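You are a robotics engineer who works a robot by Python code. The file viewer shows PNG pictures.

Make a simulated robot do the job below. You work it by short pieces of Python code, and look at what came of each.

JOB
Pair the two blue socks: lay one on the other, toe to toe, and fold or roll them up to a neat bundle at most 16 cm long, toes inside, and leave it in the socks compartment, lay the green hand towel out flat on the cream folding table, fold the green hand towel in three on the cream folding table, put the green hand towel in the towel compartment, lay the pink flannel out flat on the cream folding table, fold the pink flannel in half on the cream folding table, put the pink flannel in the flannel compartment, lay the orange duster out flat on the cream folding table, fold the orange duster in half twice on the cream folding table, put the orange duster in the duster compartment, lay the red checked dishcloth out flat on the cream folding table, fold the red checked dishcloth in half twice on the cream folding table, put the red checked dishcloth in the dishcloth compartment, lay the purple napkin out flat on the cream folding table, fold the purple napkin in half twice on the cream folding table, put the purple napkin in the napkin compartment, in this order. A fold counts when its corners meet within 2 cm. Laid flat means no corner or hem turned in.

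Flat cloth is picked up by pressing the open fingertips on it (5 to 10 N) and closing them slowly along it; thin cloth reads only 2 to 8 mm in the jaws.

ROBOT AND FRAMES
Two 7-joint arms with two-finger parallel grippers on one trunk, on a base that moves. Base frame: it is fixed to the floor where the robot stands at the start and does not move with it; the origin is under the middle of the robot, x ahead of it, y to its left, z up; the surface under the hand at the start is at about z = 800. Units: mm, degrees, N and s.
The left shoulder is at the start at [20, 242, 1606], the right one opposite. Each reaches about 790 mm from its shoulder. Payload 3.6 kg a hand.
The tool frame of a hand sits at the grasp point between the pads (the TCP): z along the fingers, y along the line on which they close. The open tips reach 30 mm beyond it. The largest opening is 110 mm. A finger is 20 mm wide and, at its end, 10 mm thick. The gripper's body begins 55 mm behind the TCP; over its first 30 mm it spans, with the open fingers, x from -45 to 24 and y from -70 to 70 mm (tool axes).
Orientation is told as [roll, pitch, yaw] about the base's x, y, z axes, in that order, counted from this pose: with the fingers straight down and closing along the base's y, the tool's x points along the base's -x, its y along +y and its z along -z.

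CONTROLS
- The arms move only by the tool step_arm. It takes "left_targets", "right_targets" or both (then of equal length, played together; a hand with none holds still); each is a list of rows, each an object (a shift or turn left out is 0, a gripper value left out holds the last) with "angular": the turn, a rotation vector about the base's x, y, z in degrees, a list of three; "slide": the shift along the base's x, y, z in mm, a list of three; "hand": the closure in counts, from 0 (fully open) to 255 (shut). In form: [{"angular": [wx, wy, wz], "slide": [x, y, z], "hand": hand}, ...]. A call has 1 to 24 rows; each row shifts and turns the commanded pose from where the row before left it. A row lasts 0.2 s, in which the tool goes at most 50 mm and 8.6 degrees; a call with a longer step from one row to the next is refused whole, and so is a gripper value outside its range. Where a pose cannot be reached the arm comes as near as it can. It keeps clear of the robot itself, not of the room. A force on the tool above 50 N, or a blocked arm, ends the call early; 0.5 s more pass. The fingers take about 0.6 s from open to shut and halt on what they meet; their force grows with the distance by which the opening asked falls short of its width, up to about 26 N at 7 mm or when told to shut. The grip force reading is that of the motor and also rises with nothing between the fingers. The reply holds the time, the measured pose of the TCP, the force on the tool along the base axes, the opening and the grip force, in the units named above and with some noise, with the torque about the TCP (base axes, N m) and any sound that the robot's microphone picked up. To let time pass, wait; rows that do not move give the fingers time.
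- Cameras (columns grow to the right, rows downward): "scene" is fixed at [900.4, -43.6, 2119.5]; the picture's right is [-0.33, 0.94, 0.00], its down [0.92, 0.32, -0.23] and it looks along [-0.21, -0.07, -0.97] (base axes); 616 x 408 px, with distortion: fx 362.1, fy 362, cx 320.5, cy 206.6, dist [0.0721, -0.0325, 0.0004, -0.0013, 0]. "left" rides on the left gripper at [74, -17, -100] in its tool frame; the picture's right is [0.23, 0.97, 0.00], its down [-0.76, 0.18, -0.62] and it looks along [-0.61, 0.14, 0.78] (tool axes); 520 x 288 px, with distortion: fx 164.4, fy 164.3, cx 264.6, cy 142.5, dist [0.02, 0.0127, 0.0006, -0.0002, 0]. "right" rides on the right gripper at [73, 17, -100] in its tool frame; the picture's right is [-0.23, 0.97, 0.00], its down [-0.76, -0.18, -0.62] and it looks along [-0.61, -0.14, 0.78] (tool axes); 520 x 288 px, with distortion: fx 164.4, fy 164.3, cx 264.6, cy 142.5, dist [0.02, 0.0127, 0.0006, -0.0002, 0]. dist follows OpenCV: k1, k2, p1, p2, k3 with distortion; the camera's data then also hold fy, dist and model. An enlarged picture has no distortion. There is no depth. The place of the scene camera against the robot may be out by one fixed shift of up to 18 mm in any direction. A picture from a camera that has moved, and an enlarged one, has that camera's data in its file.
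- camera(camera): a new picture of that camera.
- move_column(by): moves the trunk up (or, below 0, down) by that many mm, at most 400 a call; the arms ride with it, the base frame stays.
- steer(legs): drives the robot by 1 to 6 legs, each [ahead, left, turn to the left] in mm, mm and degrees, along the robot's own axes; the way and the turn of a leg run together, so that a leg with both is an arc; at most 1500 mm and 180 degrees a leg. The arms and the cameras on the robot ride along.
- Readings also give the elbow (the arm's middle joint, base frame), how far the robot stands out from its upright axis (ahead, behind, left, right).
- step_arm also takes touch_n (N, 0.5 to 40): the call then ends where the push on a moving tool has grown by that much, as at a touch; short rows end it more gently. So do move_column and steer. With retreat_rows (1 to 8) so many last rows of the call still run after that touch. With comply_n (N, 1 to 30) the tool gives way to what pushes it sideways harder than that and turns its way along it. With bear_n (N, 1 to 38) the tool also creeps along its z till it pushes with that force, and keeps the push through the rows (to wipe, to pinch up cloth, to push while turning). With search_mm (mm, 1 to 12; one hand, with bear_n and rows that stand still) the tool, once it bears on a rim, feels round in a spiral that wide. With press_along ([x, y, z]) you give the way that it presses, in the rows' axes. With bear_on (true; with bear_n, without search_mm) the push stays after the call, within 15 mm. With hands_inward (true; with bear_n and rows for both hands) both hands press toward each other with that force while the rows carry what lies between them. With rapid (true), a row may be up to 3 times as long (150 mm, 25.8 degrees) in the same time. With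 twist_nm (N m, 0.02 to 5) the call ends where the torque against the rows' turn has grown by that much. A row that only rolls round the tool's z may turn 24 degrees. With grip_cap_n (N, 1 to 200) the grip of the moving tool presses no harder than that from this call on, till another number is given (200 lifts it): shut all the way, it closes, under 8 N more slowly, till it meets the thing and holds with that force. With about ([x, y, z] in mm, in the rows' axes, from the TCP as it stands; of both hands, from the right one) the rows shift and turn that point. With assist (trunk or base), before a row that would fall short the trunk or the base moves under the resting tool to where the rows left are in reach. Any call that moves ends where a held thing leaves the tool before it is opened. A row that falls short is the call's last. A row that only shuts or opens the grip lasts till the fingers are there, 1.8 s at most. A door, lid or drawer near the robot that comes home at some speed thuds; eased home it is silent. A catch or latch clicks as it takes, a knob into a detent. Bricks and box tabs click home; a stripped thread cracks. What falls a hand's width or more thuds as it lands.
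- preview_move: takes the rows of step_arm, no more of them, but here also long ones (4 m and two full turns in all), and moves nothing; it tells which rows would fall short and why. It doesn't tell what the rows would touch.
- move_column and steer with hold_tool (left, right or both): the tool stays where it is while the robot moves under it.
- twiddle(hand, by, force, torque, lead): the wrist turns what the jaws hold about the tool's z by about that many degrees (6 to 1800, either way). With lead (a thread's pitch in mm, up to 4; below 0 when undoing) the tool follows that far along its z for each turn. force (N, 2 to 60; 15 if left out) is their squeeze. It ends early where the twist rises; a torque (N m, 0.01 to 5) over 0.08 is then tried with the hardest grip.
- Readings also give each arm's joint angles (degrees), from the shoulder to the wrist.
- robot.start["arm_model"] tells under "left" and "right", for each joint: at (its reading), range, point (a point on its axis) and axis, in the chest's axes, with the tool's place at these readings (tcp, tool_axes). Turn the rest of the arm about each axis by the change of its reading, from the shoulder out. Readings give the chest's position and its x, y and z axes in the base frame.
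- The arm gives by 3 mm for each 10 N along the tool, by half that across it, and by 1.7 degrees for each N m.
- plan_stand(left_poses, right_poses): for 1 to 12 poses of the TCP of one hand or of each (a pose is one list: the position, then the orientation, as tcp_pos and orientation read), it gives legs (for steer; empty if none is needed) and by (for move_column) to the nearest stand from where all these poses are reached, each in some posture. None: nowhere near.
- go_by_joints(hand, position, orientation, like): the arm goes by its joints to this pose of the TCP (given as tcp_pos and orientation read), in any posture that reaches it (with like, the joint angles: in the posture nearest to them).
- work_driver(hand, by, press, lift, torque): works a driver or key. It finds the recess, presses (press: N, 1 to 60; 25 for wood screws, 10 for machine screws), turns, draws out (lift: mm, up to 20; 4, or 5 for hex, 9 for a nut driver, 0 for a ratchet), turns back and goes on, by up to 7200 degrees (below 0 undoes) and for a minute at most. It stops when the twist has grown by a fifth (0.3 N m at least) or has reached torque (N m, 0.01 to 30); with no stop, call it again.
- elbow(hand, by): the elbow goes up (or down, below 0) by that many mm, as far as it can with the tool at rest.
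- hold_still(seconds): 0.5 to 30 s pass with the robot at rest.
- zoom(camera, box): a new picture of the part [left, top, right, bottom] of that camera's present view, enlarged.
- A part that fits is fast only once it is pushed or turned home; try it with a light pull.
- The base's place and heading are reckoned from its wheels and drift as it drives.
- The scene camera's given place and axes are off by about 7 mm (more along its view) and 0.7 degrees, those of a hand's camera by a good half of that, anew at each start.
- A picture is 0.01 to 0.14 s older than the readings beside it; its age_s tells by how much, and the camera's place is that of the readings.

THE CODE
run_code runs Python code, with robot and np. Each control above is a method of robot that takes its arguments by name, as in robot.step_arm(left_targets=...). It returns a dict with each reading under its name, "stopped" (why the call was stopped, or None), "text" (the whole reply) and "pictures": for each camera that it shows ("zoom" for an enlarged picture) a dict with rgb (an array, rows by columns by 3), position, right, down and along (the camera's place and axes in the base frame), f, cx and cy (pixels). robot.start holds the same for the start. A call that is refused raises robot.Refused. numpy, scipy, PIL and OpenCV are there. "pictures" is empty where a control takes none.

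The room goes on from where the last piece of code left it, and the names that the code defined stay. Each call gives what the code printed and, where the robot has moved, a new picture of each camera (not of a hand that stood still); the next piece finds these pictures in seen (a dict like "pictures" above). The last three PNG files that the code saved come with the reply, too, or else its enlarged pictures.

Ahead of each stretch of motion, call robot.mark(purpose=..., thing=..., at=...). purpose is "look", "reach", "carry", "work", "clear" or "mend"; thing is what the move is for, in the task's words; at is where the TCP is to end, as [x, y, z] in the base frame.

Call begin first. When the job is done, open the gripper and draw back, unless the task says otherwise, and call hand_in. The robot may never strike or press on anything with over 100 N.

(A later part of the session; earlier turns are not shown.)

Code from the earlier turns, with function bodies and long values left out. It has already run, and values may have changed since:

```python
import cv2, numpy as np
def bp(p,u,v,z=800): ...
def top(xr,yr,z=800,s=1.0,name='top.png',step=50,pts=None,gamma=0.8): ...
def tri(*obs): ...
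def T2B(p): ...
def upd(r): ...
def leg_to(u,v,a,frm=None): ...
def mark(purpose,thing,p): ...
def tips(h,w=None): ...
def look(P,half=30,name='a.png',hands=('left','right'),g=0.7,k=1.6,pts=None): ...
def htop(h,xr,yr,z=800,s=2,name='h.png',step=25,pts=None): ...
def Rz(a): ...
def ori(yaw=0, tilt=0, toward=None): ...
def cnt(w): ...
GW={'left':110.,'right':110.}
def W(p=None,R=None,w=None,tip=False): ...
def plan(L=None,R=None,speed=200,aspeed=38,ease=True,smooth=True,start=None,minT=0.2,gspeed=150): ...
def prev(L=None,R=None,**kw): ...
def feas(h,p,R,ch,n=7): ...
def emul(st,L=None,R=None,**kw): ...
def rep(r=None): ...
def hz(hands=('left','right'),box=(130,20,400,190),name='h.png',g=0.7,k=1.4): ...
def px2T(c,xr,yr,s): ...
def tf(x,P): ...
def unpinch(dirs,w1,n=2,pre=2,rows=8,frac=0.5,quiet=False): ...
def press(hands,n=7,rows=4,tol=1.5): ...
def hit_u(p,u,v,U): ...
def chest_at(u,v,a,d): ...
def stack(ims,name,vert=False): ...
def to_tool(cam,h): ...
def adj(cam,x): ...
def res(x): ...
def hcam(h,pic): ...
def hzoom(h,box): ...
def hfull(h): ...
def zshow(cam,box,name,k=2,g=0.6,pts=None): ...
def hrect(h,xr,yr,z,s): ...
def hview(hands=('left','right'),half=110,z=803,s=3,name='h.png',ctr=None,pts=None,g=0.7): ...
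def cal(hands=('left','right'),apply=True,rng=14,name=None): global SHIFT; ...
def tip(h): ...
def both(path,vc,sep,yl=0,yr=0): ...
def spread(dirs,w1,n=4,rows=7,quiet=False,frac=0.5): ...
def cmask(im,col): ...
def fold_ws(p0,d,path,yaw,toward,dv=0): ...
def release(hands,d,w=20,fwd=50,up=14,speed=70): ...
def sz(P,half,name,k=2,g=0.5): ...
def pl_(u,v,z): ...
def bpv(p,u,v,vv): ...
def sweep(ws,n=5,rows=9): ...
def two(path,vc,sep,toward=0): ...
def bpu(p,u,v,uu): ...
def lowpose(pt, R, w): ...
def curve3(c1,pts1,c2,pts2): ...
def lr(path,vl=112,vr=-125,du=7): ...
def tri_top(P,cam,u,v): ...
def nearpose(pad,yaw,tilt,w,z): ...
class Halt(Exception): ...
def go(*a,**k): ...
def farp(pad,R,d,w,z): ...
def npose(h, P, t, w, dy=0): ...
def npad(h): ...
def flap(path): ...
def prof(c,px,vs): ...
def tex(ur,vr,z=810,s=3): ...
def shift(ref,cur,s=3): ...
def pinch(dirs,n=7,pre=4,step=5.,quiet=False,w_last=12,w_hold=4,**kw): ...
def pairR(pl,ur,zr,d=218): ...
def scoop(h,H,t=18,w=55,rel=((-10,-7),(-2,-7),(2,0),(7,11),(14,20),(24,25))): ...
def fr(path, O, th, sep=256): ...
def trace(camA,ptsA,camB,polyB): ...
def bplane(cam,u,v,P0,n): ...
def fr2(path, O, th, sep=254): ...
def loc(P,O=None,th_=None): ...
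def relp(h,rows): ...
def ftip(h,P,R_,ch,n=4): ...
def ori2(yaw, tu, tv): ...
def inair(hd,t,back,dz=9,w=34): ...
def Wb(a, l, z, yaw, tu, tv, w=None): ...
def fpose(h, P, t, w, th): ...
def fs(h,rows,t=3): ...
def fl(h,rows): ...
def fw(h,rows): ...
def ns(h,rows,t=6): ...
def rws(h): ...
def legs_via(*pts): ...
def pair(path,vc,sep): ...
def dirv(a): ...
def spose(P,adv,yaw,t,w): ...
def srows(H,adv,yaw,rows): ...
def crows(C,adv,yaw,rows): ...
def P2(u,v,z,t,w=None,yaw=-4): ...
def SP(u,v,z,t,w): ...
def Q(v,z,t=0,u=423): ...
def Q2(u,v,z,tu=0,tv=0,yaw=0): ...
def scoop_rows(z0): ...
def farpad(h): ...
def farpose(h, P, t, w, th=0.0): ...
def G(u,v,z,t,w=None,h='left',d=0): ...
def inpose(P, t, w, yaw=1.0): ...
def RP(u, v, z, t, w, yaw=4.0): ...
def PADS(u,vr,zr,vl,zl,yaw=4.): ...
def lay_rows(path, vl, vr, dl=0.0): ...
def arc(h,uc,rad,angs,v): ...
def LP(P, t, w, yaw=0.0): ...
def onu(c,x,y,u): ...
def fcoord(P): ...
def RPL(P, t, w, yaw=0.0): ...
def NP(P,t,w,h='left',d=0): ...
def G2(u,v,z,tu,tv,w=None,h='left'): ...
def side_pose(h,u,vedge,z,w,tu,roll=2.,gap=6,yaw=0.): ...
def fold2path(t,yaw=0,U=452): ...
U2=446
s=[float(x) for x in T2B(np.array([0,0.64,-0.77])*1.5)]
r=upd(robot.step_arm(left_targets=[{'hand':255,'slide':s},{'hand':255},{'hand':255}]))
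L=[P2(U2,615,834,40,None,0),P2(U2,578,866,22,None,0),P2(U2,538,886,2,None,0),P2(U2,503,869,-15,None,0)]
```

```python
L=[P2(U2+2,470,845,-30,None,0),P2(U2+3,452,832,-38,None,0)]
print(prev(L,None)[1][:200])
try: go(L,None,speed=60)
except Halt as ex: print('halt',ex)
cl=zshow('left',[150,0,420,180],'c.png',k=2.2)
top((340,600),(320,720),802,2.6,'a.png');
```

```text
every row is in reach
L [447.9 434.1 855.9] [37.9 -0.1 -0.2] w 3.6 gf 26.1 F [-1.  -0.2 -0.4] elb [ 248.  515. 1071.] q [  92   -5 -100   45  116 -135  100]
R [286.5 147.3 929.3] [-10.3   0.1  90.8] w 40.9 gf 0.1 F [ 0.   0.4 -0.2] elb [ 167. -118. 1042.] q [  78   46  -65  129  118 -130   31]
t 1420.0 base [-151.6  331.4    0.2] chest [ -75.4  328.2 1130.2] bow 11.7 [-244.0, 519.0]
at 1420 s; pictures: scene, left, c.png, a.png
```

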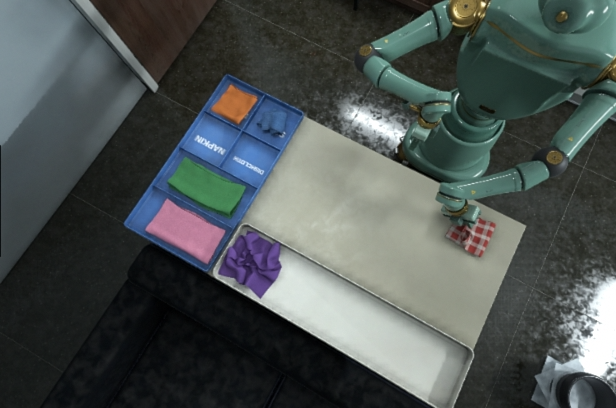

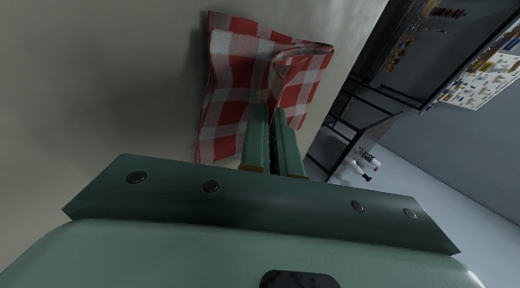

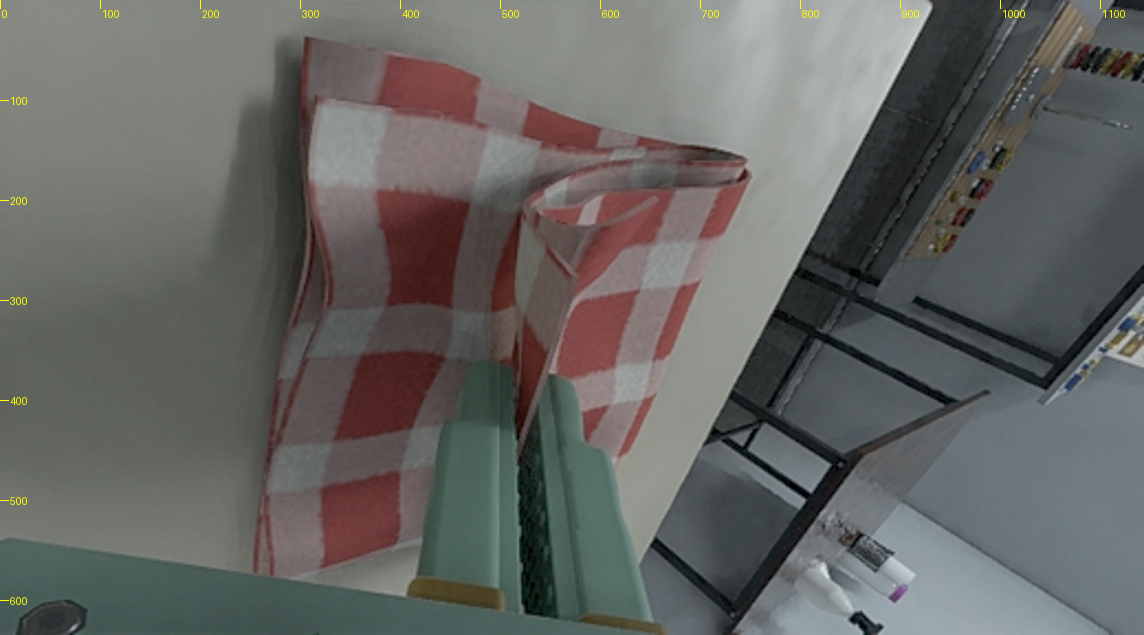

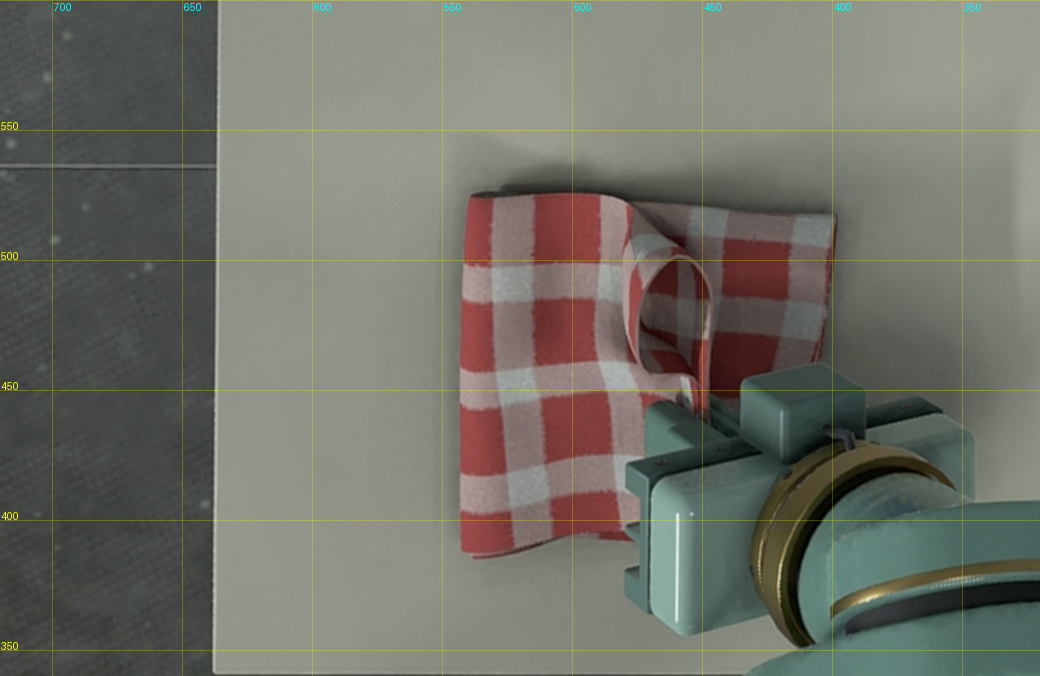

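```python
L=[P2(U2+2,439,823,-42,None,-6)]
print(prev(L,None)[1][:200])
try: go(L,None,speed=40)
except Halt as ex: print('halt',ex)
cl=zshow('left',[170,0,380,170],'c.png',k=2.4)
top((340,600),(320,620),802,3.2,'a.png');print(tip('left'))
```

```text
every row is in reach
L [448.8 418.7 844.3] [41.9  0.3 -5.9] w 3.6 gf 26.0 F [-0.9 -0.2  0.2] elb [ 242.  495. 1062.] q [  90   -9 -102   41  110 -134   95]
R [286.6 147.  929.2] [-10.3   0.1  90.8] w 40.9 gf 0.0 F [ 0.7 -0.7  0.4] elb [ 167. -118. 1042.] q [  78   46  -65  129  118 -130   31]
t 1421.0 base [-151.6  331.4    0.2] chest [ -75.4  328.  1130.1] bow 11.7 [-244.0, 519.0]
[450.8 438.6 822. ]
at 1421 s; pictures: scene, left, c.png, a.png
```

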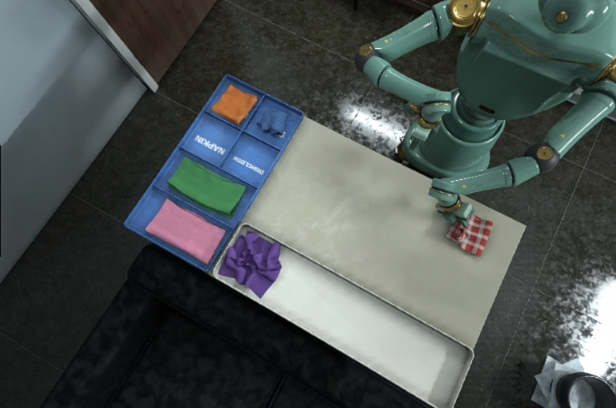

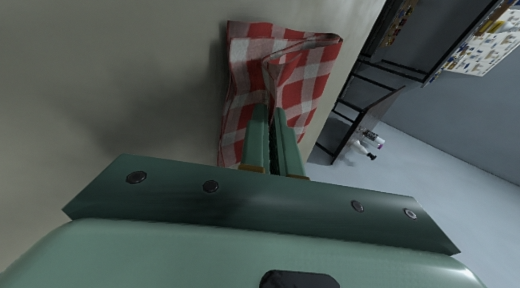

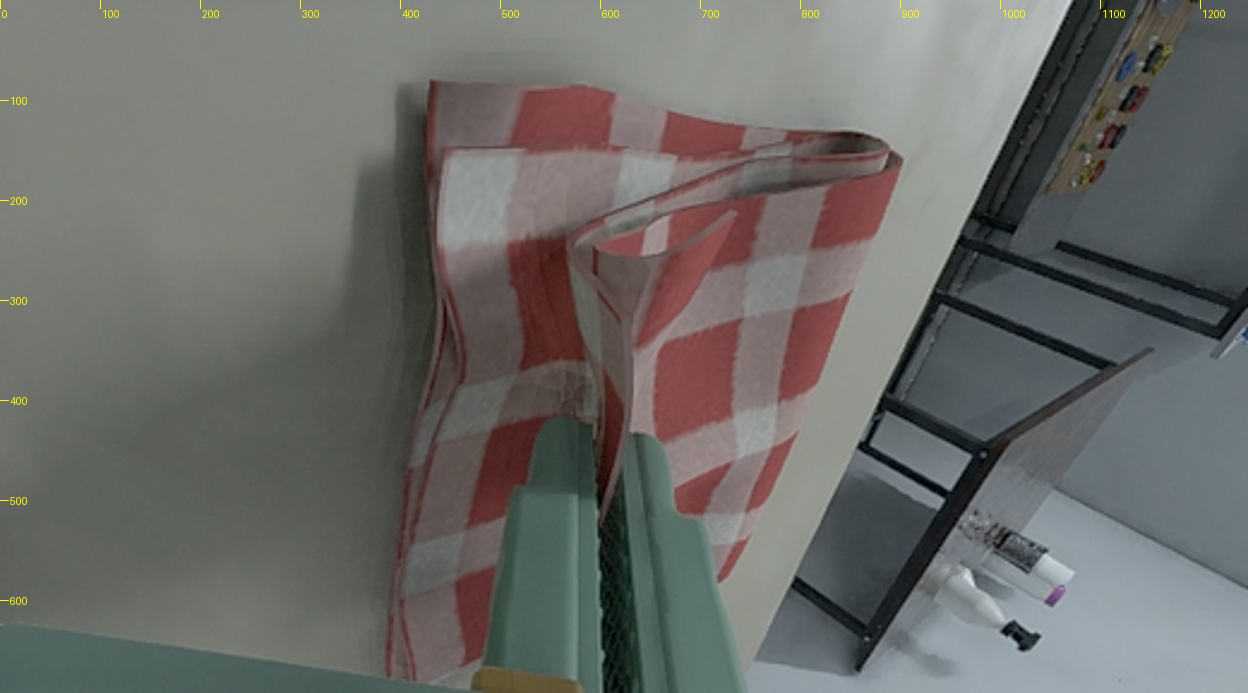

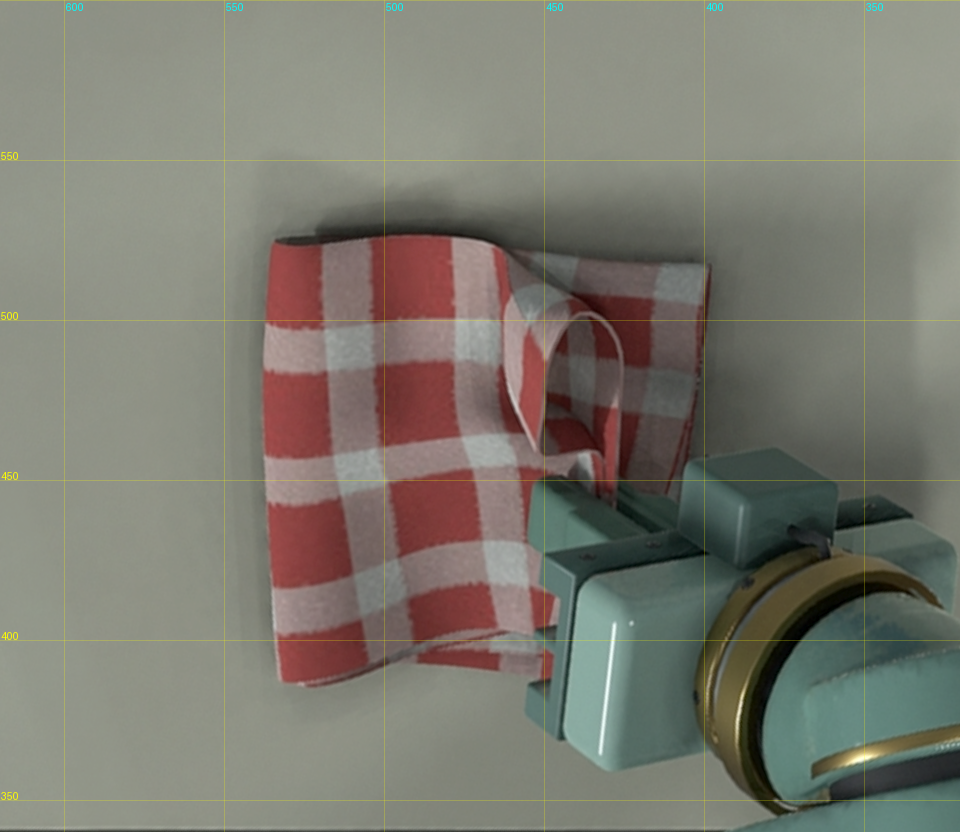

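```python
print(cl['position'])
print('bottom hem');
for p in [(430,81),(520,88),(613,96),(668,110),(745,124),(785,128),(840,132),(890,150)]: print(p,bp(cl,*p,802.5))
print('2nd layer')
for p in [(443,151),(525,148),(620,153),(675,155)]: print(p,bp(cl,*p,806))
print('top')
for z in (810,815,820): print(z,[bp(cl,*p,z)[:2].round(0).tolist() for p in [(900,160),(826,187),(762,199),(672,215),(640,228)]])
print(tri_top([386,533,802],cl,901,160),tri_top([388,506,802],cl,826,187),tri_top([392,491,802],cl,762,199))
c3=zshow('left',[230,5,350,85],'c.png',k=2.4)
cs=sz([420,480,810],16,'a.png',g=0.7)
```

```text
[370.1 349.1 902.4]
bottom hem
(430, 81) [385.9 411.6 802.5]
(520, 88) [386.1 427.3 802.5]
(613, 96) [386.5 447.  802.5]
(668, 110) [388.2 461.4 802.5]
(745, 124) [390.1 485.3 802.5]
(785, 128) [390.7 499.8 802.5]
(840, 132) [391.3 522.6 802.5]
(890, 150) [395.1 550.2 802.5]
2nd layer
(443, 151) [393.5 411.5 806. ]
(525, 148) [393.2 426.4 806. ]
(620, 153) [394.  447.3 806. ]
(675, 155) [394.5 461.8 806. ]
top
810 [[395.0, 542.0], [401.0, 512.0], [402.0, 488.0], [403.0, 460.0], [405.0, 452.0]]
815 [[394.0, 532.0], [399.0, 503.0], [400.0, 480.0], [402.0, 454.0], [403.0, 446.0]]
820 [[393.0, 521.0], [397.0, 494.0], [399.0, 473.0], [400.0, 448.0], [401.0, 441.0]]
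(array([392.9, 527.4, 817.8]), 0.7) (array([396.4, 499.8, 818.2]), 2.1) (array([399. , 485.9, 813.4]), 2.8)
at 1421 s; pictures: c.png, a.png
```

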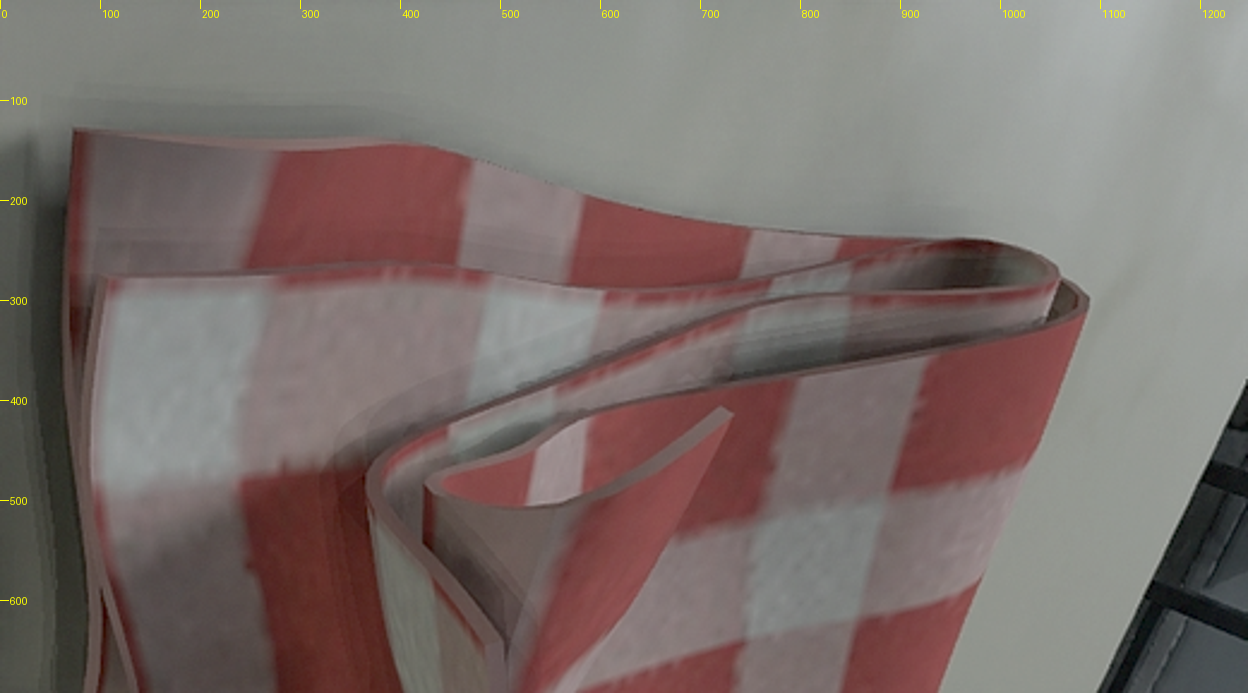

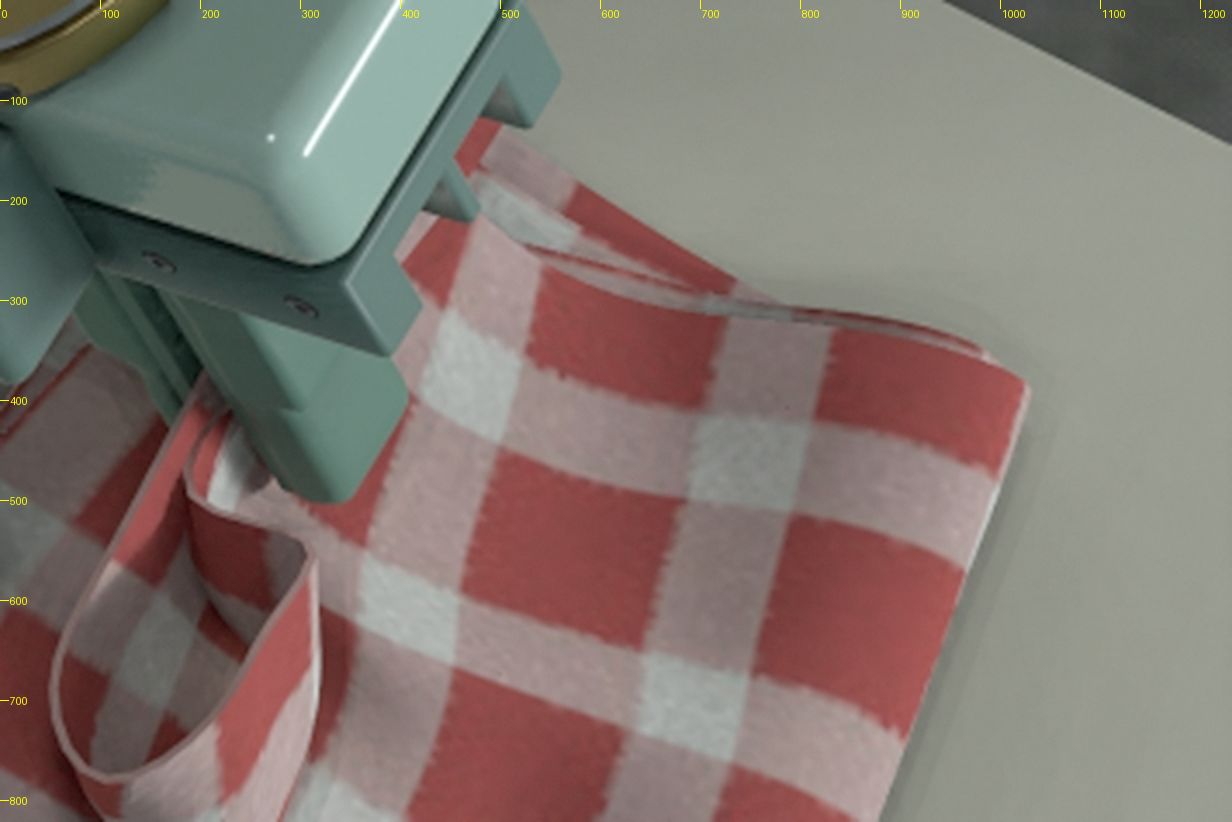

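```python
L=[P2(446,475,846,-28,None,-3),P2(444,520,868,-8,None,0)]
print(prev(L,None)[1][:200])
mark('mend','red checked dishcloth',P2(438,451,824,-42,None,-4)[0])
try: go(L,None,speed=70,quiet=True)
except Halt as ex: print('halt',ex)
top((340,600),(320,620),802,3.2,'b.png');
L=[P2(440,484,853,-24,None,-2),P2(437,460,835,-36,None,-4)]
try: go(L,None,speed=60)
except Halt as ex: print('halt',ex)
cl=zshow('left',[170,0,380,170],'c.png',k=2.4)
top((340,600),(320,620),802,3.2,'a.png');print(tip('left'))
```

```text
every row is in reach
L [437.3 440.1 859.8] [36.2  0.3 -3.9] w 3.6 gf 25.7 F [ 0.5  0.5 -0.3] elb [ 253.  546. 1082.] q [  94    1 -101   57  118 -134  102]
R [286.5 147.2 929.2] [-10.3   0.1  90.8] w 40.9 gf 0.1 F [0.7 0.  0.9] elb [ 167. -118. 1042.] q [  78   46  -65  129  118 -130   31]
t 1426.2 base [-151.6  331.4    0.2] chest [ -75.3  328.1 1130.1] bow 11.7 [-244.0, 519.0]
[438.4 457.8 835.6]
at 1426 s; pictures: scene, left, b.png, c.png, a.png
```

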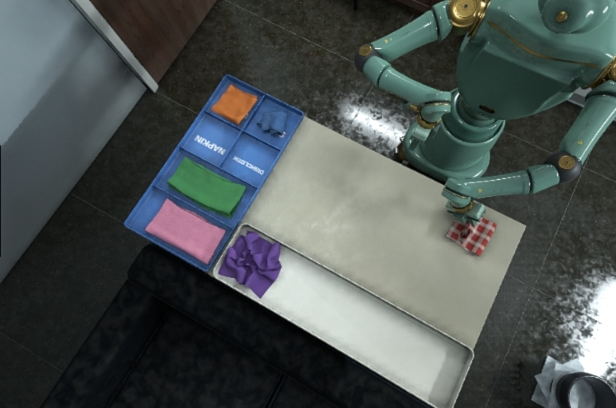

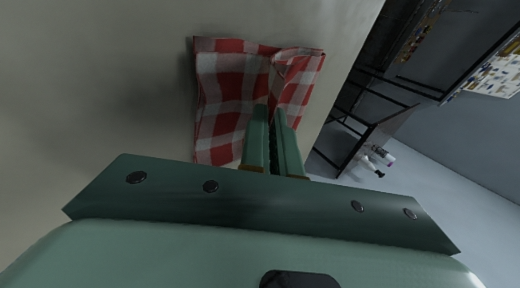

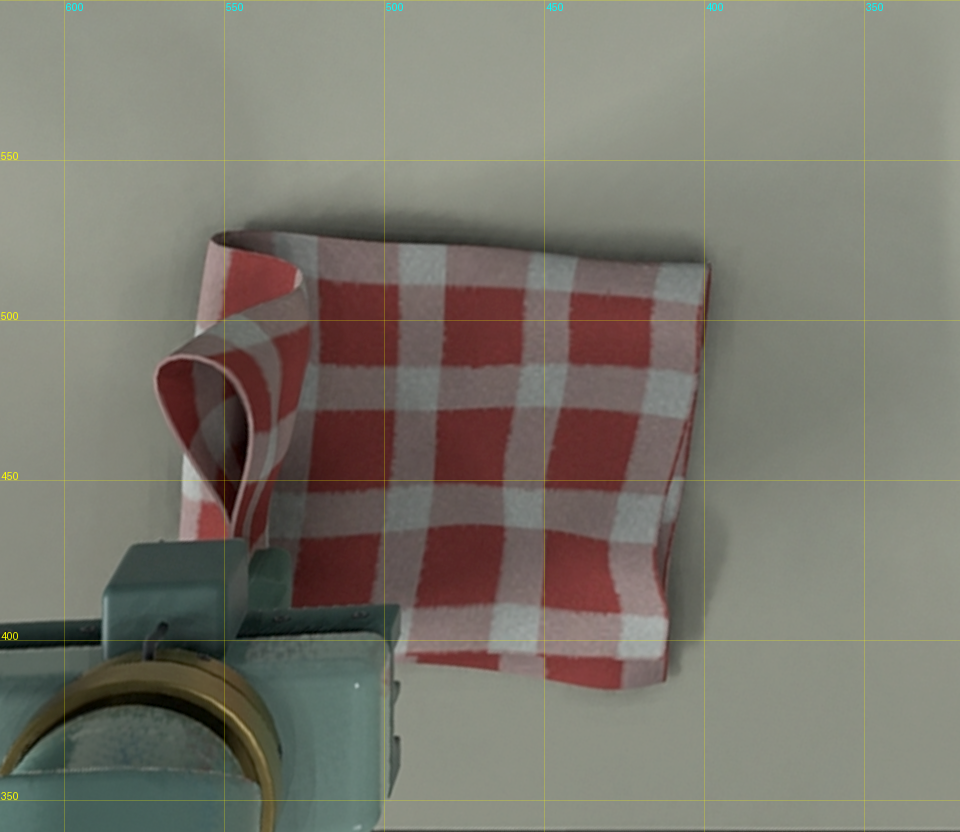

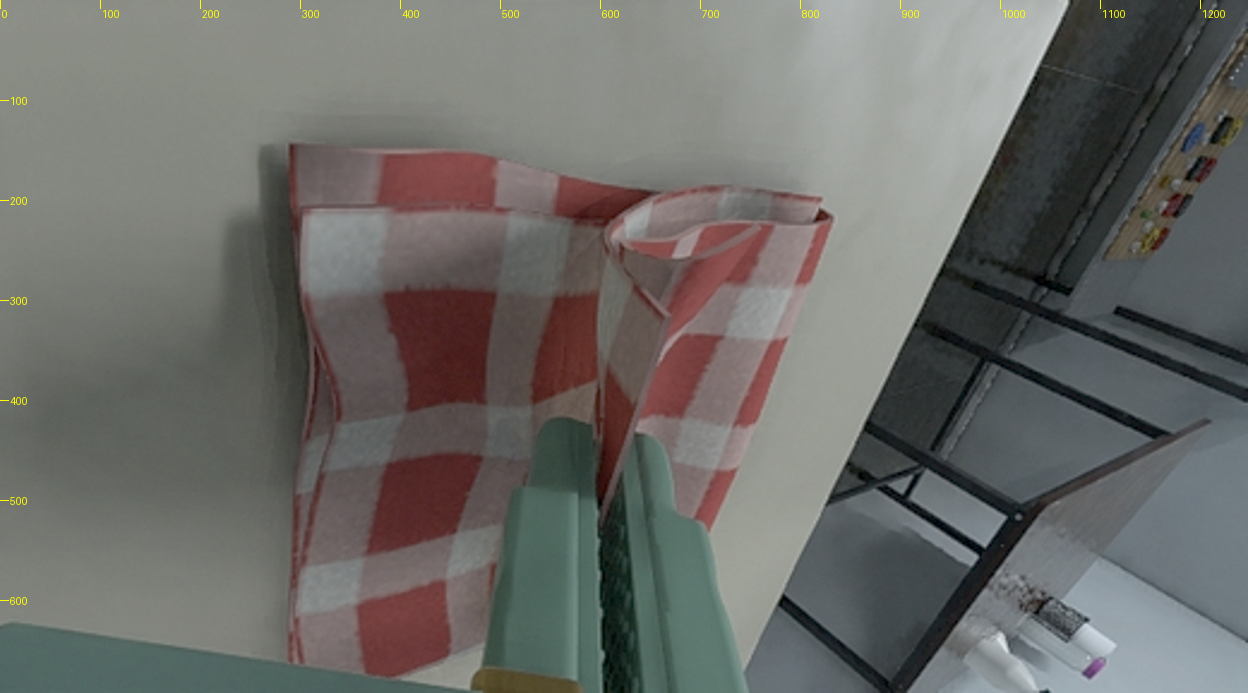

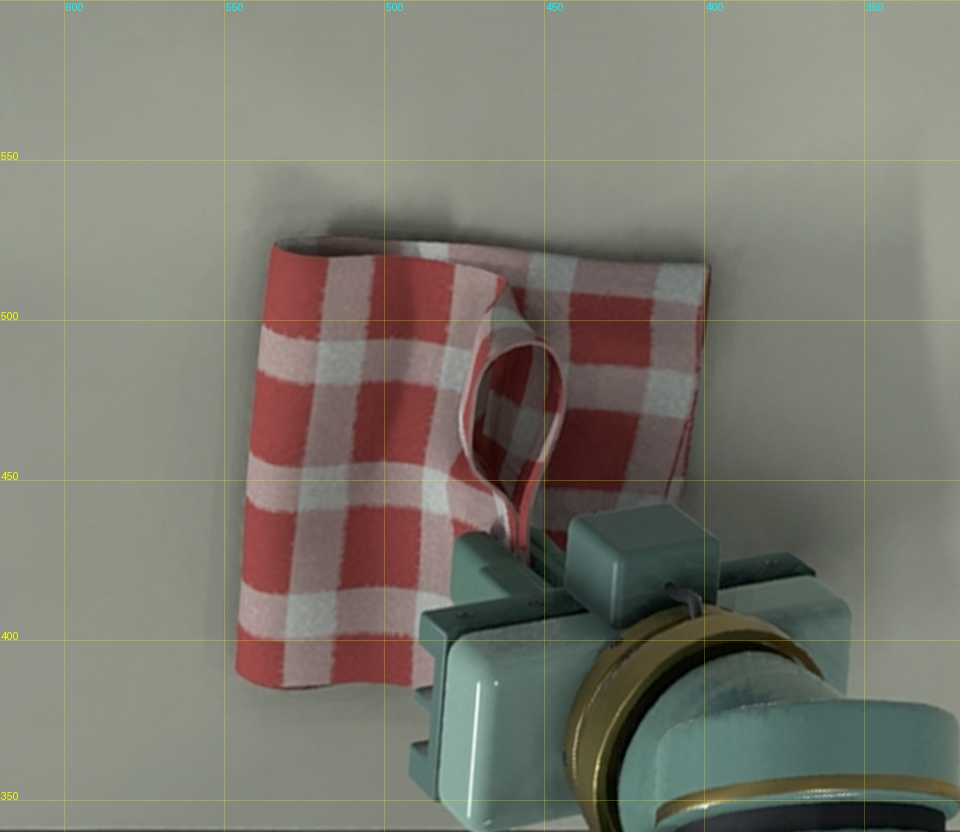

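```python
L=[P2(438,449,823,-42,None,-4)]
mark('work','red checked dishcloth',L[-1][0])
try: go(L,None,speed=35)
except Halt as ex: print('halt',ex)
cl=zshow('left',[190,5,350,115],'c.png',k=2.4)
top((340,600),(320,620),802,3.2,'a.png');print(tip('left'))
```

```text
L [434.8 430.4 845.8] [41.9 -0.3 -4. ] w 3.6 gf 25.6 F [-0.5  0.5 -0.2] elb [ 245.  516. 1071.] q [  92   -5 -105   51  117 -136  103]
R [286.5 147.1 929.2] [-10.3   0.1  90.8] w 40.9 gf 0.1 F [ 0.8 -0.1  0.6] elb [ 167. -118. 1042.] q [  78   46  -65  129  118 -130   31]
t 1427.9 base [-151.6  331.4    0.2] chest [ -75.3  328.1 1130.1] bow 11.7 [-244.0, 519.0]
[436.3 450.4 823.5]
at 1428 s; pictures: scene, left, c.png, a.png
```

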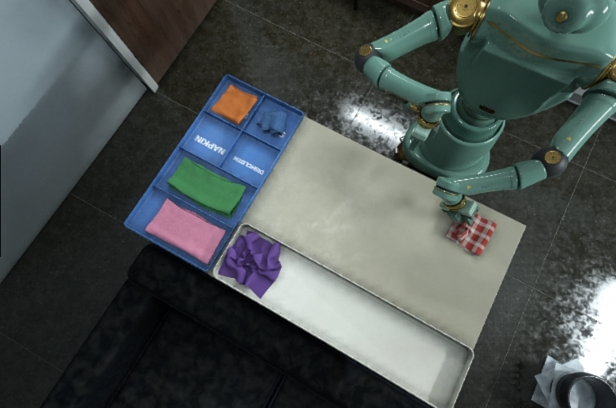

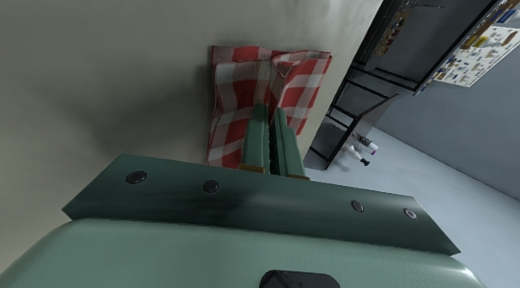

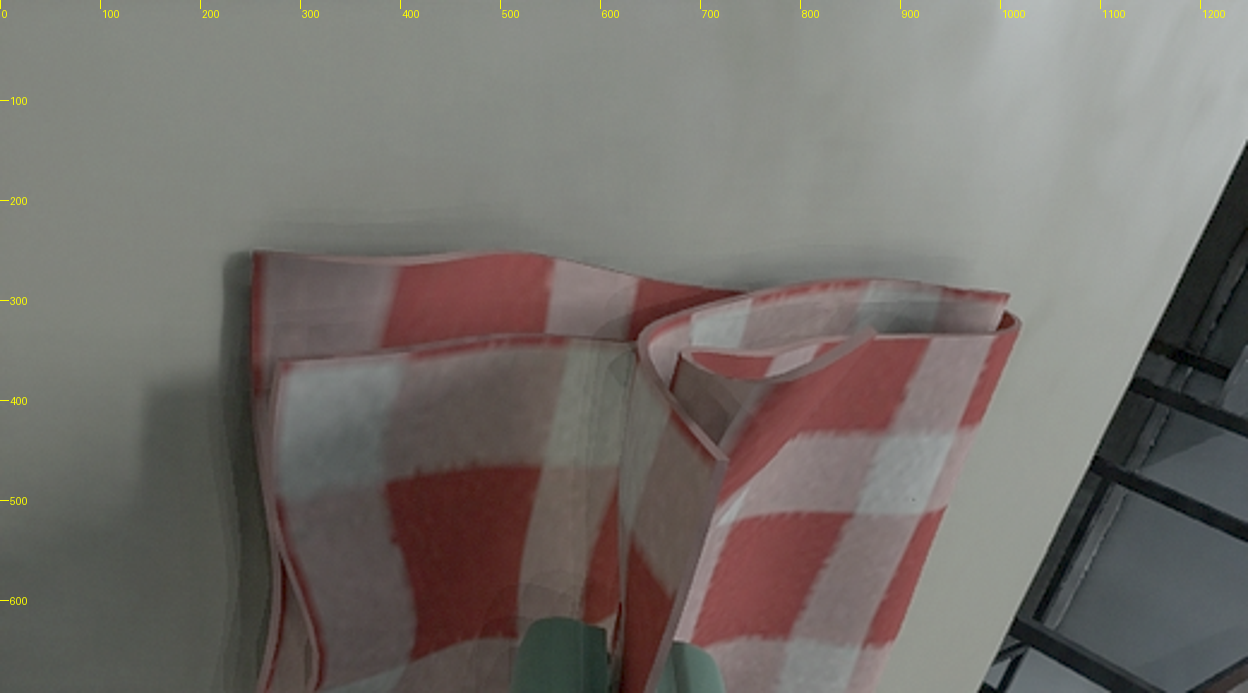

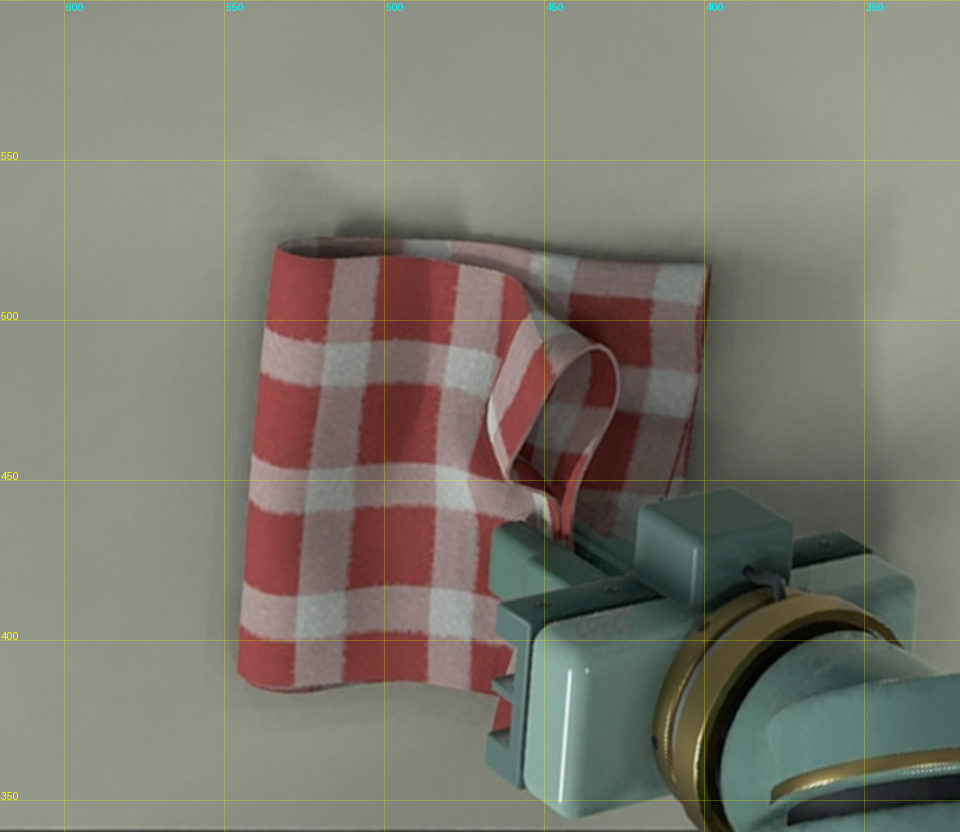

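```python
L=[RPL([437,447,820.5],42,13,-4),RPL([436,434,820],42,16,-4),RPL([434.5,418,820],40,17,-4),RPL([433,402,823],36,18,-4),RPL([430,388,856],22,24,-4)]
print(prev(L,None)[1][:200])
mark('clear','red checked dishcloth',L[-1][0])
try: go(L,None,speed=45)
except Halt as ex: print('halt',ex)
top((340,600),(320,620),802,3.2,'a.png')
cl=zshow('left',[200,10,420,175],'c.png',k=2.4)
```

```text
every row is in reach
L [430.  386.6 887.6] [22.   0.  -4.3] w 24.4 gf 0.0 F [-1.2 -0.2  0.9] elb [ 253.  551. 1098.] q [  96    1  -94   61  120 -128  100]
R [286.4 147.1 929.2] [-10.3   0.1  90.8] w 40.9 gf 0.1 F [-0.5  0.   0.4] elb [ 167. -118. 1042.] q [  78   46  -65  129  118 -130   31]
t 1430.1 base [-151.6  331.4    0.2] chest [ -75.5  328.2 1130.2] bow 11.7 [-244.0, 519.0]
at 1430 s; pictures: scene, left, a.png, c.png
```

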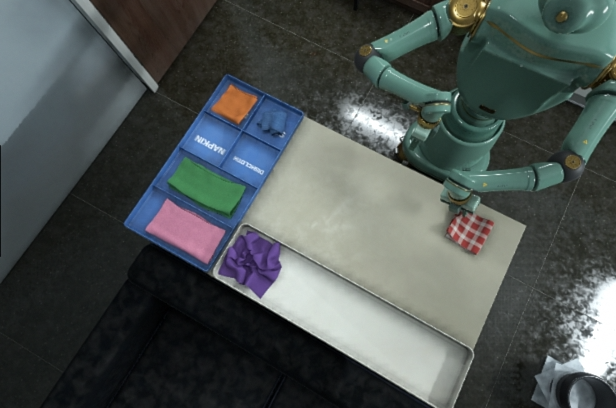

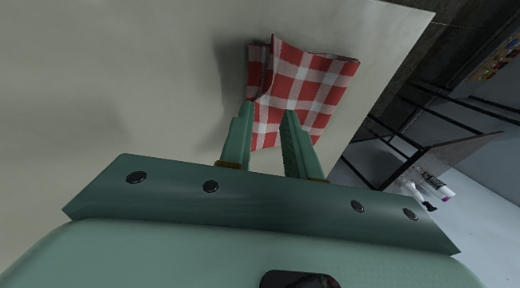

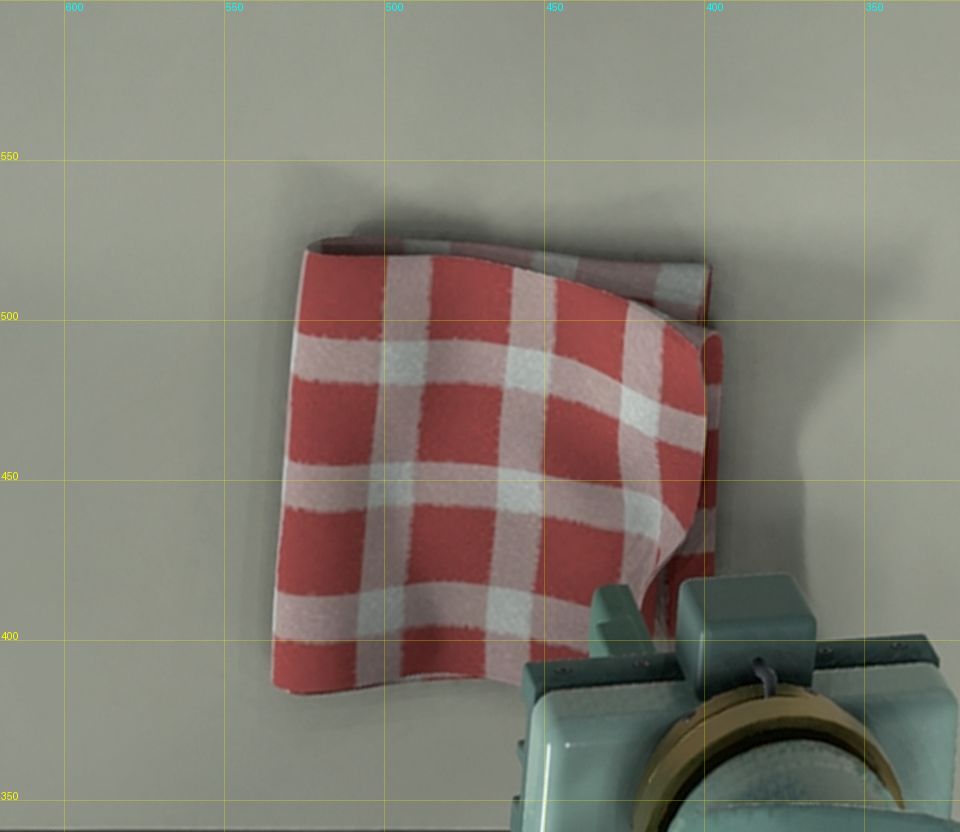

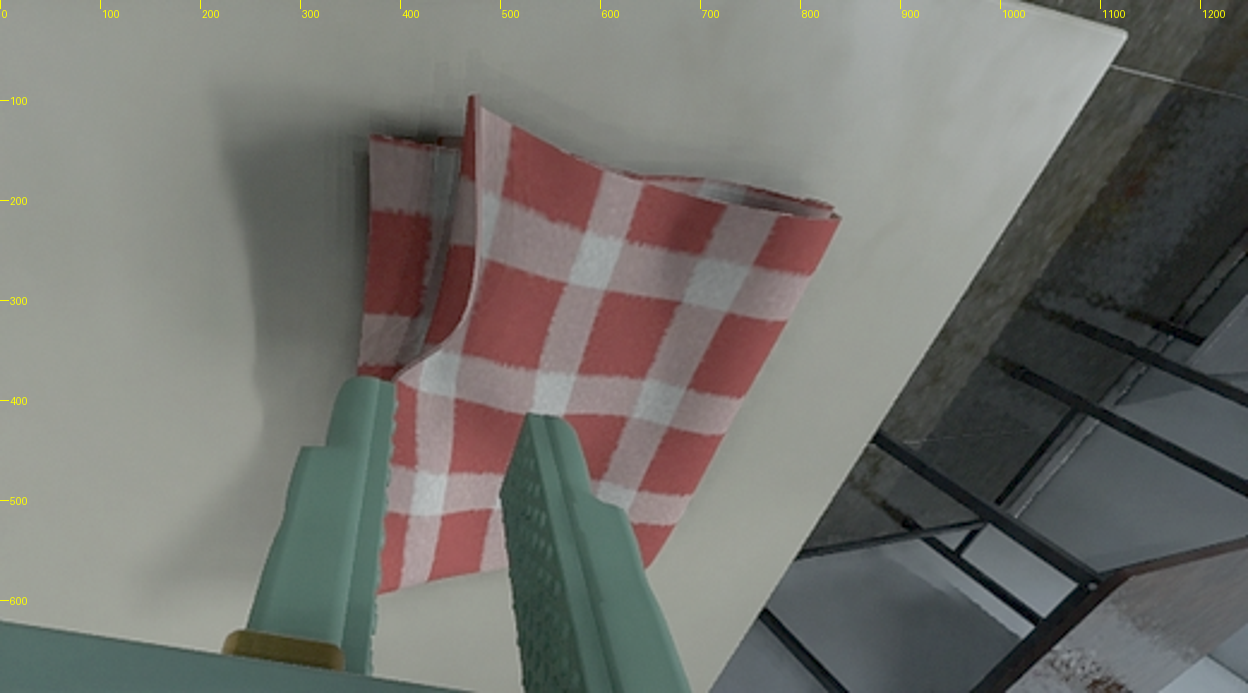

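```python
c3=zshow('left',[250,20,330,80],'c.png',k=2.4)
for z in (803,808,813): print(z,bp(cl,370,134,z))
for z in (815,825,835): print(z,bp(cl,472,95,z))
print(cl['position'])
cs=sz([450,410,810],18,'a.png',g=0.7)
```

```text
803 [388.1 395.6 803. ]
808 [387.2 393.9 808. ]
813 [386.3 392.2 813. ]
815 [377.1 412.4 815. ]
825 [375.9 407.8 825. ]
835 [374.6 403.1 835. ]
[357.9 340.5 968.8]
at 1430 s; pictures: c.png, a.png
```

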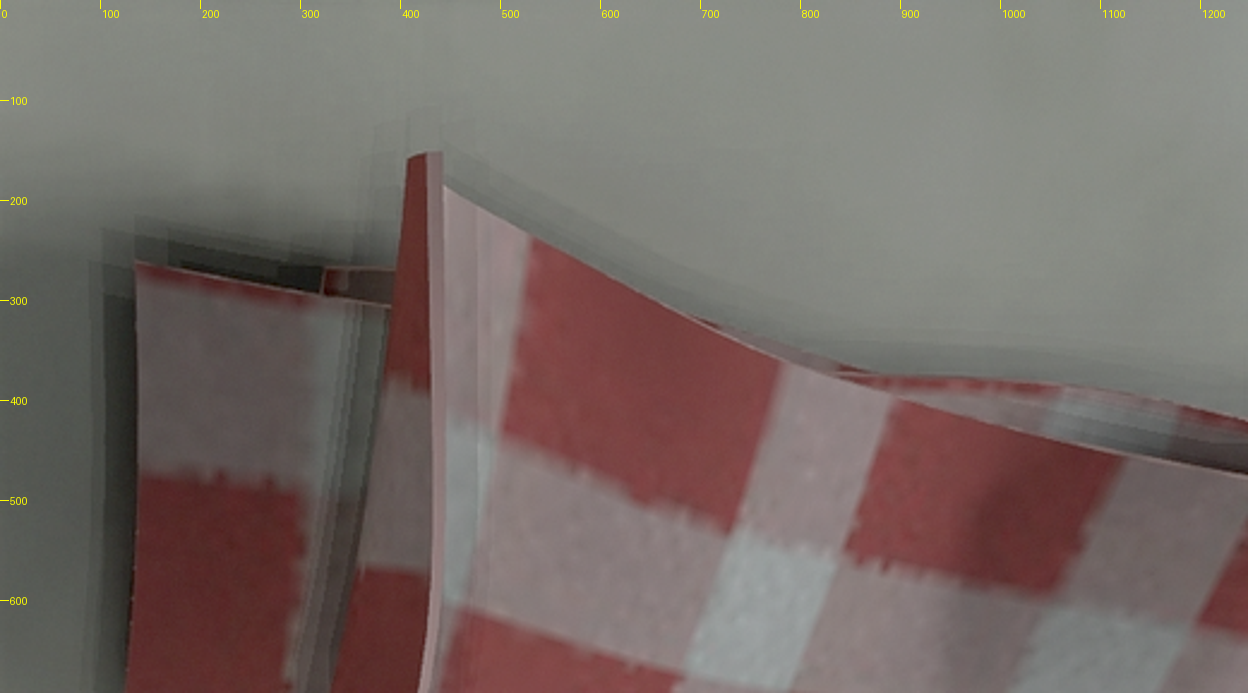

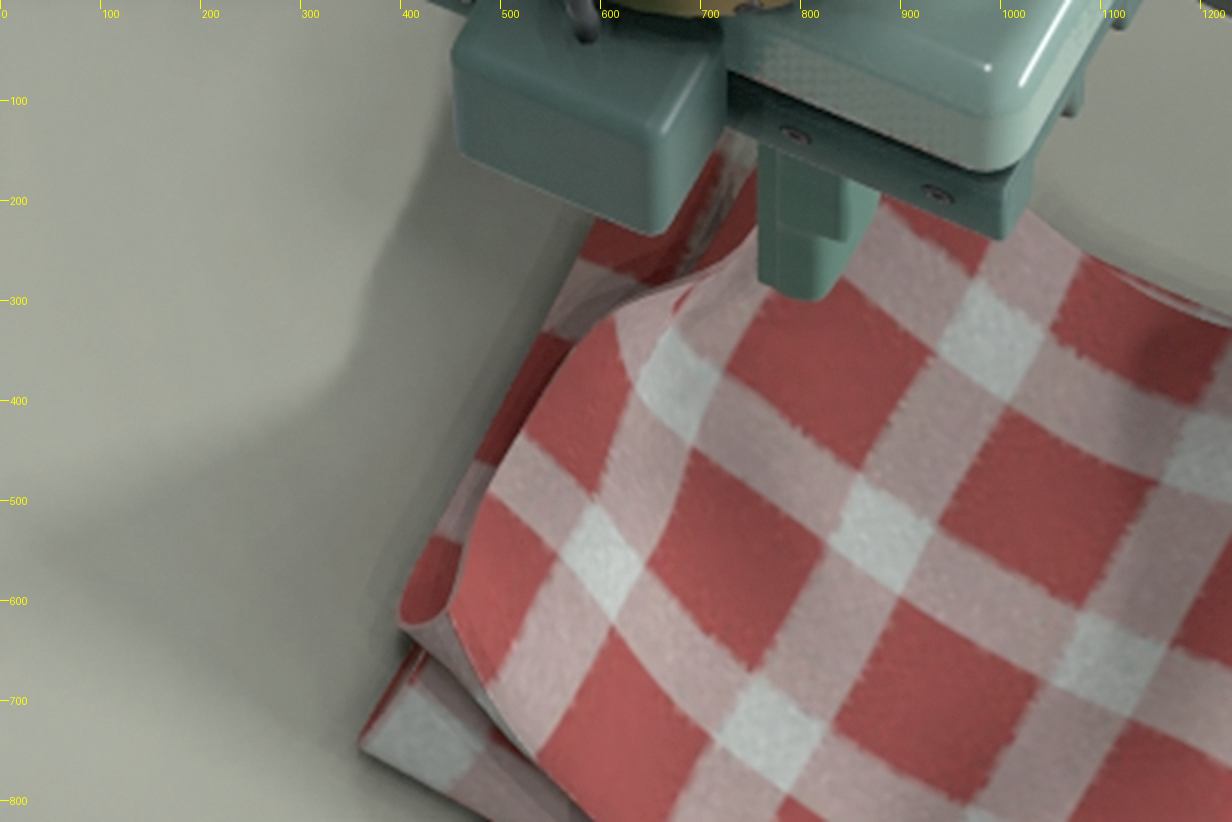

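```python
print(tri((cl,363,314),(cs,580,260)),tri((cl,360,363),(cs,540,332)))
print('L4 B',tri((cl,440,345),(cs,690,283)),tri((cl,398,378),(cs,615,318)))
for z in (805,810,815): print(z,bp(cs,580,260,z),bp(cs,540,332,z),bp(cs,475,463,z),bp(cs,432,537,z),bp(cs,400,622,z))
print(bp(cs,360,745,803))
c3=zshow('left',[235,30,315,110],'c.png',k=2.4)
```

```text
(array([428.1, 397.7, 802.7]), array([0.1, 0.1])) (array([441.8, 397.5, 802.2]), array([0.8, 0.8]))
L4 B (array([429. , 411.5, 819.4]), array([0.9, 0.9])) (array([439. , 403.5, 816.4]), array([0.4, 0.4]))
805 [429. 397. 805.] [442.9 396.1 805. ] [467.6 395.5 805. ] [481.9 394.4 805. ] [496.9 395.4 805. ]
810 [430.8 395.9 810. ] [444.7 395.  810. ] [469.2 394.4 810. ] [483.5 393.2 810. ] [498.4 394.3 810. ]
815 [432.6 394.7 815. ] [446.4 393.8 815. ] [470.9 393.2 815. ] [485.1 392.1 815. ] [500.  393.1 815. ]
[517.5 398.3 803. ]
at 1430 s; pictures: c.png
```

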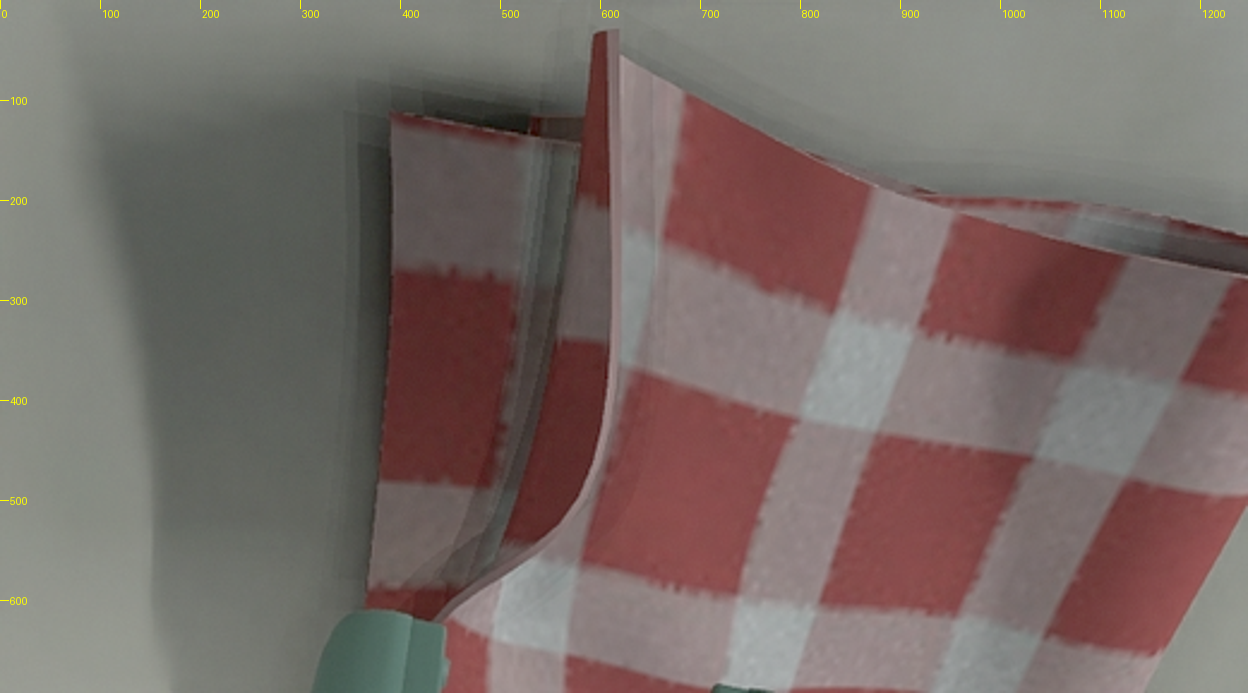

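```python
print(bp(cl,1127,35,801),bp(cl,1008,0,801))
c4=zshow('left',[300,0,460,60],'c.png',k=2)
Gv=lambda u,v,z,yaw,w: W([u,v,z],ori(yaw,0),w,tip=True)
path=[Gv(440,440,860,0,60),Gv(452,470,830,0,66),Gv(452,470,806,0,66),Gv(430,460,806,-42,66),Gv(408,450,806,-84,66),G(400,455,835,5),G(330,465,850,35,50),NP([305,470,785],70,50),NP([342,470,775],70,50),NP([345,470,810],70,4),G(390,470,850,40,0),G(460,470,885,5,0),G(360,470,822,60,0)]
print(prev(path,None)[1][:400])
```

```text
[341.5 631.5 801. ] [341.2 572.2 801. ]
every row is in reach
at 1430 s; pictures: scene, c.png
```

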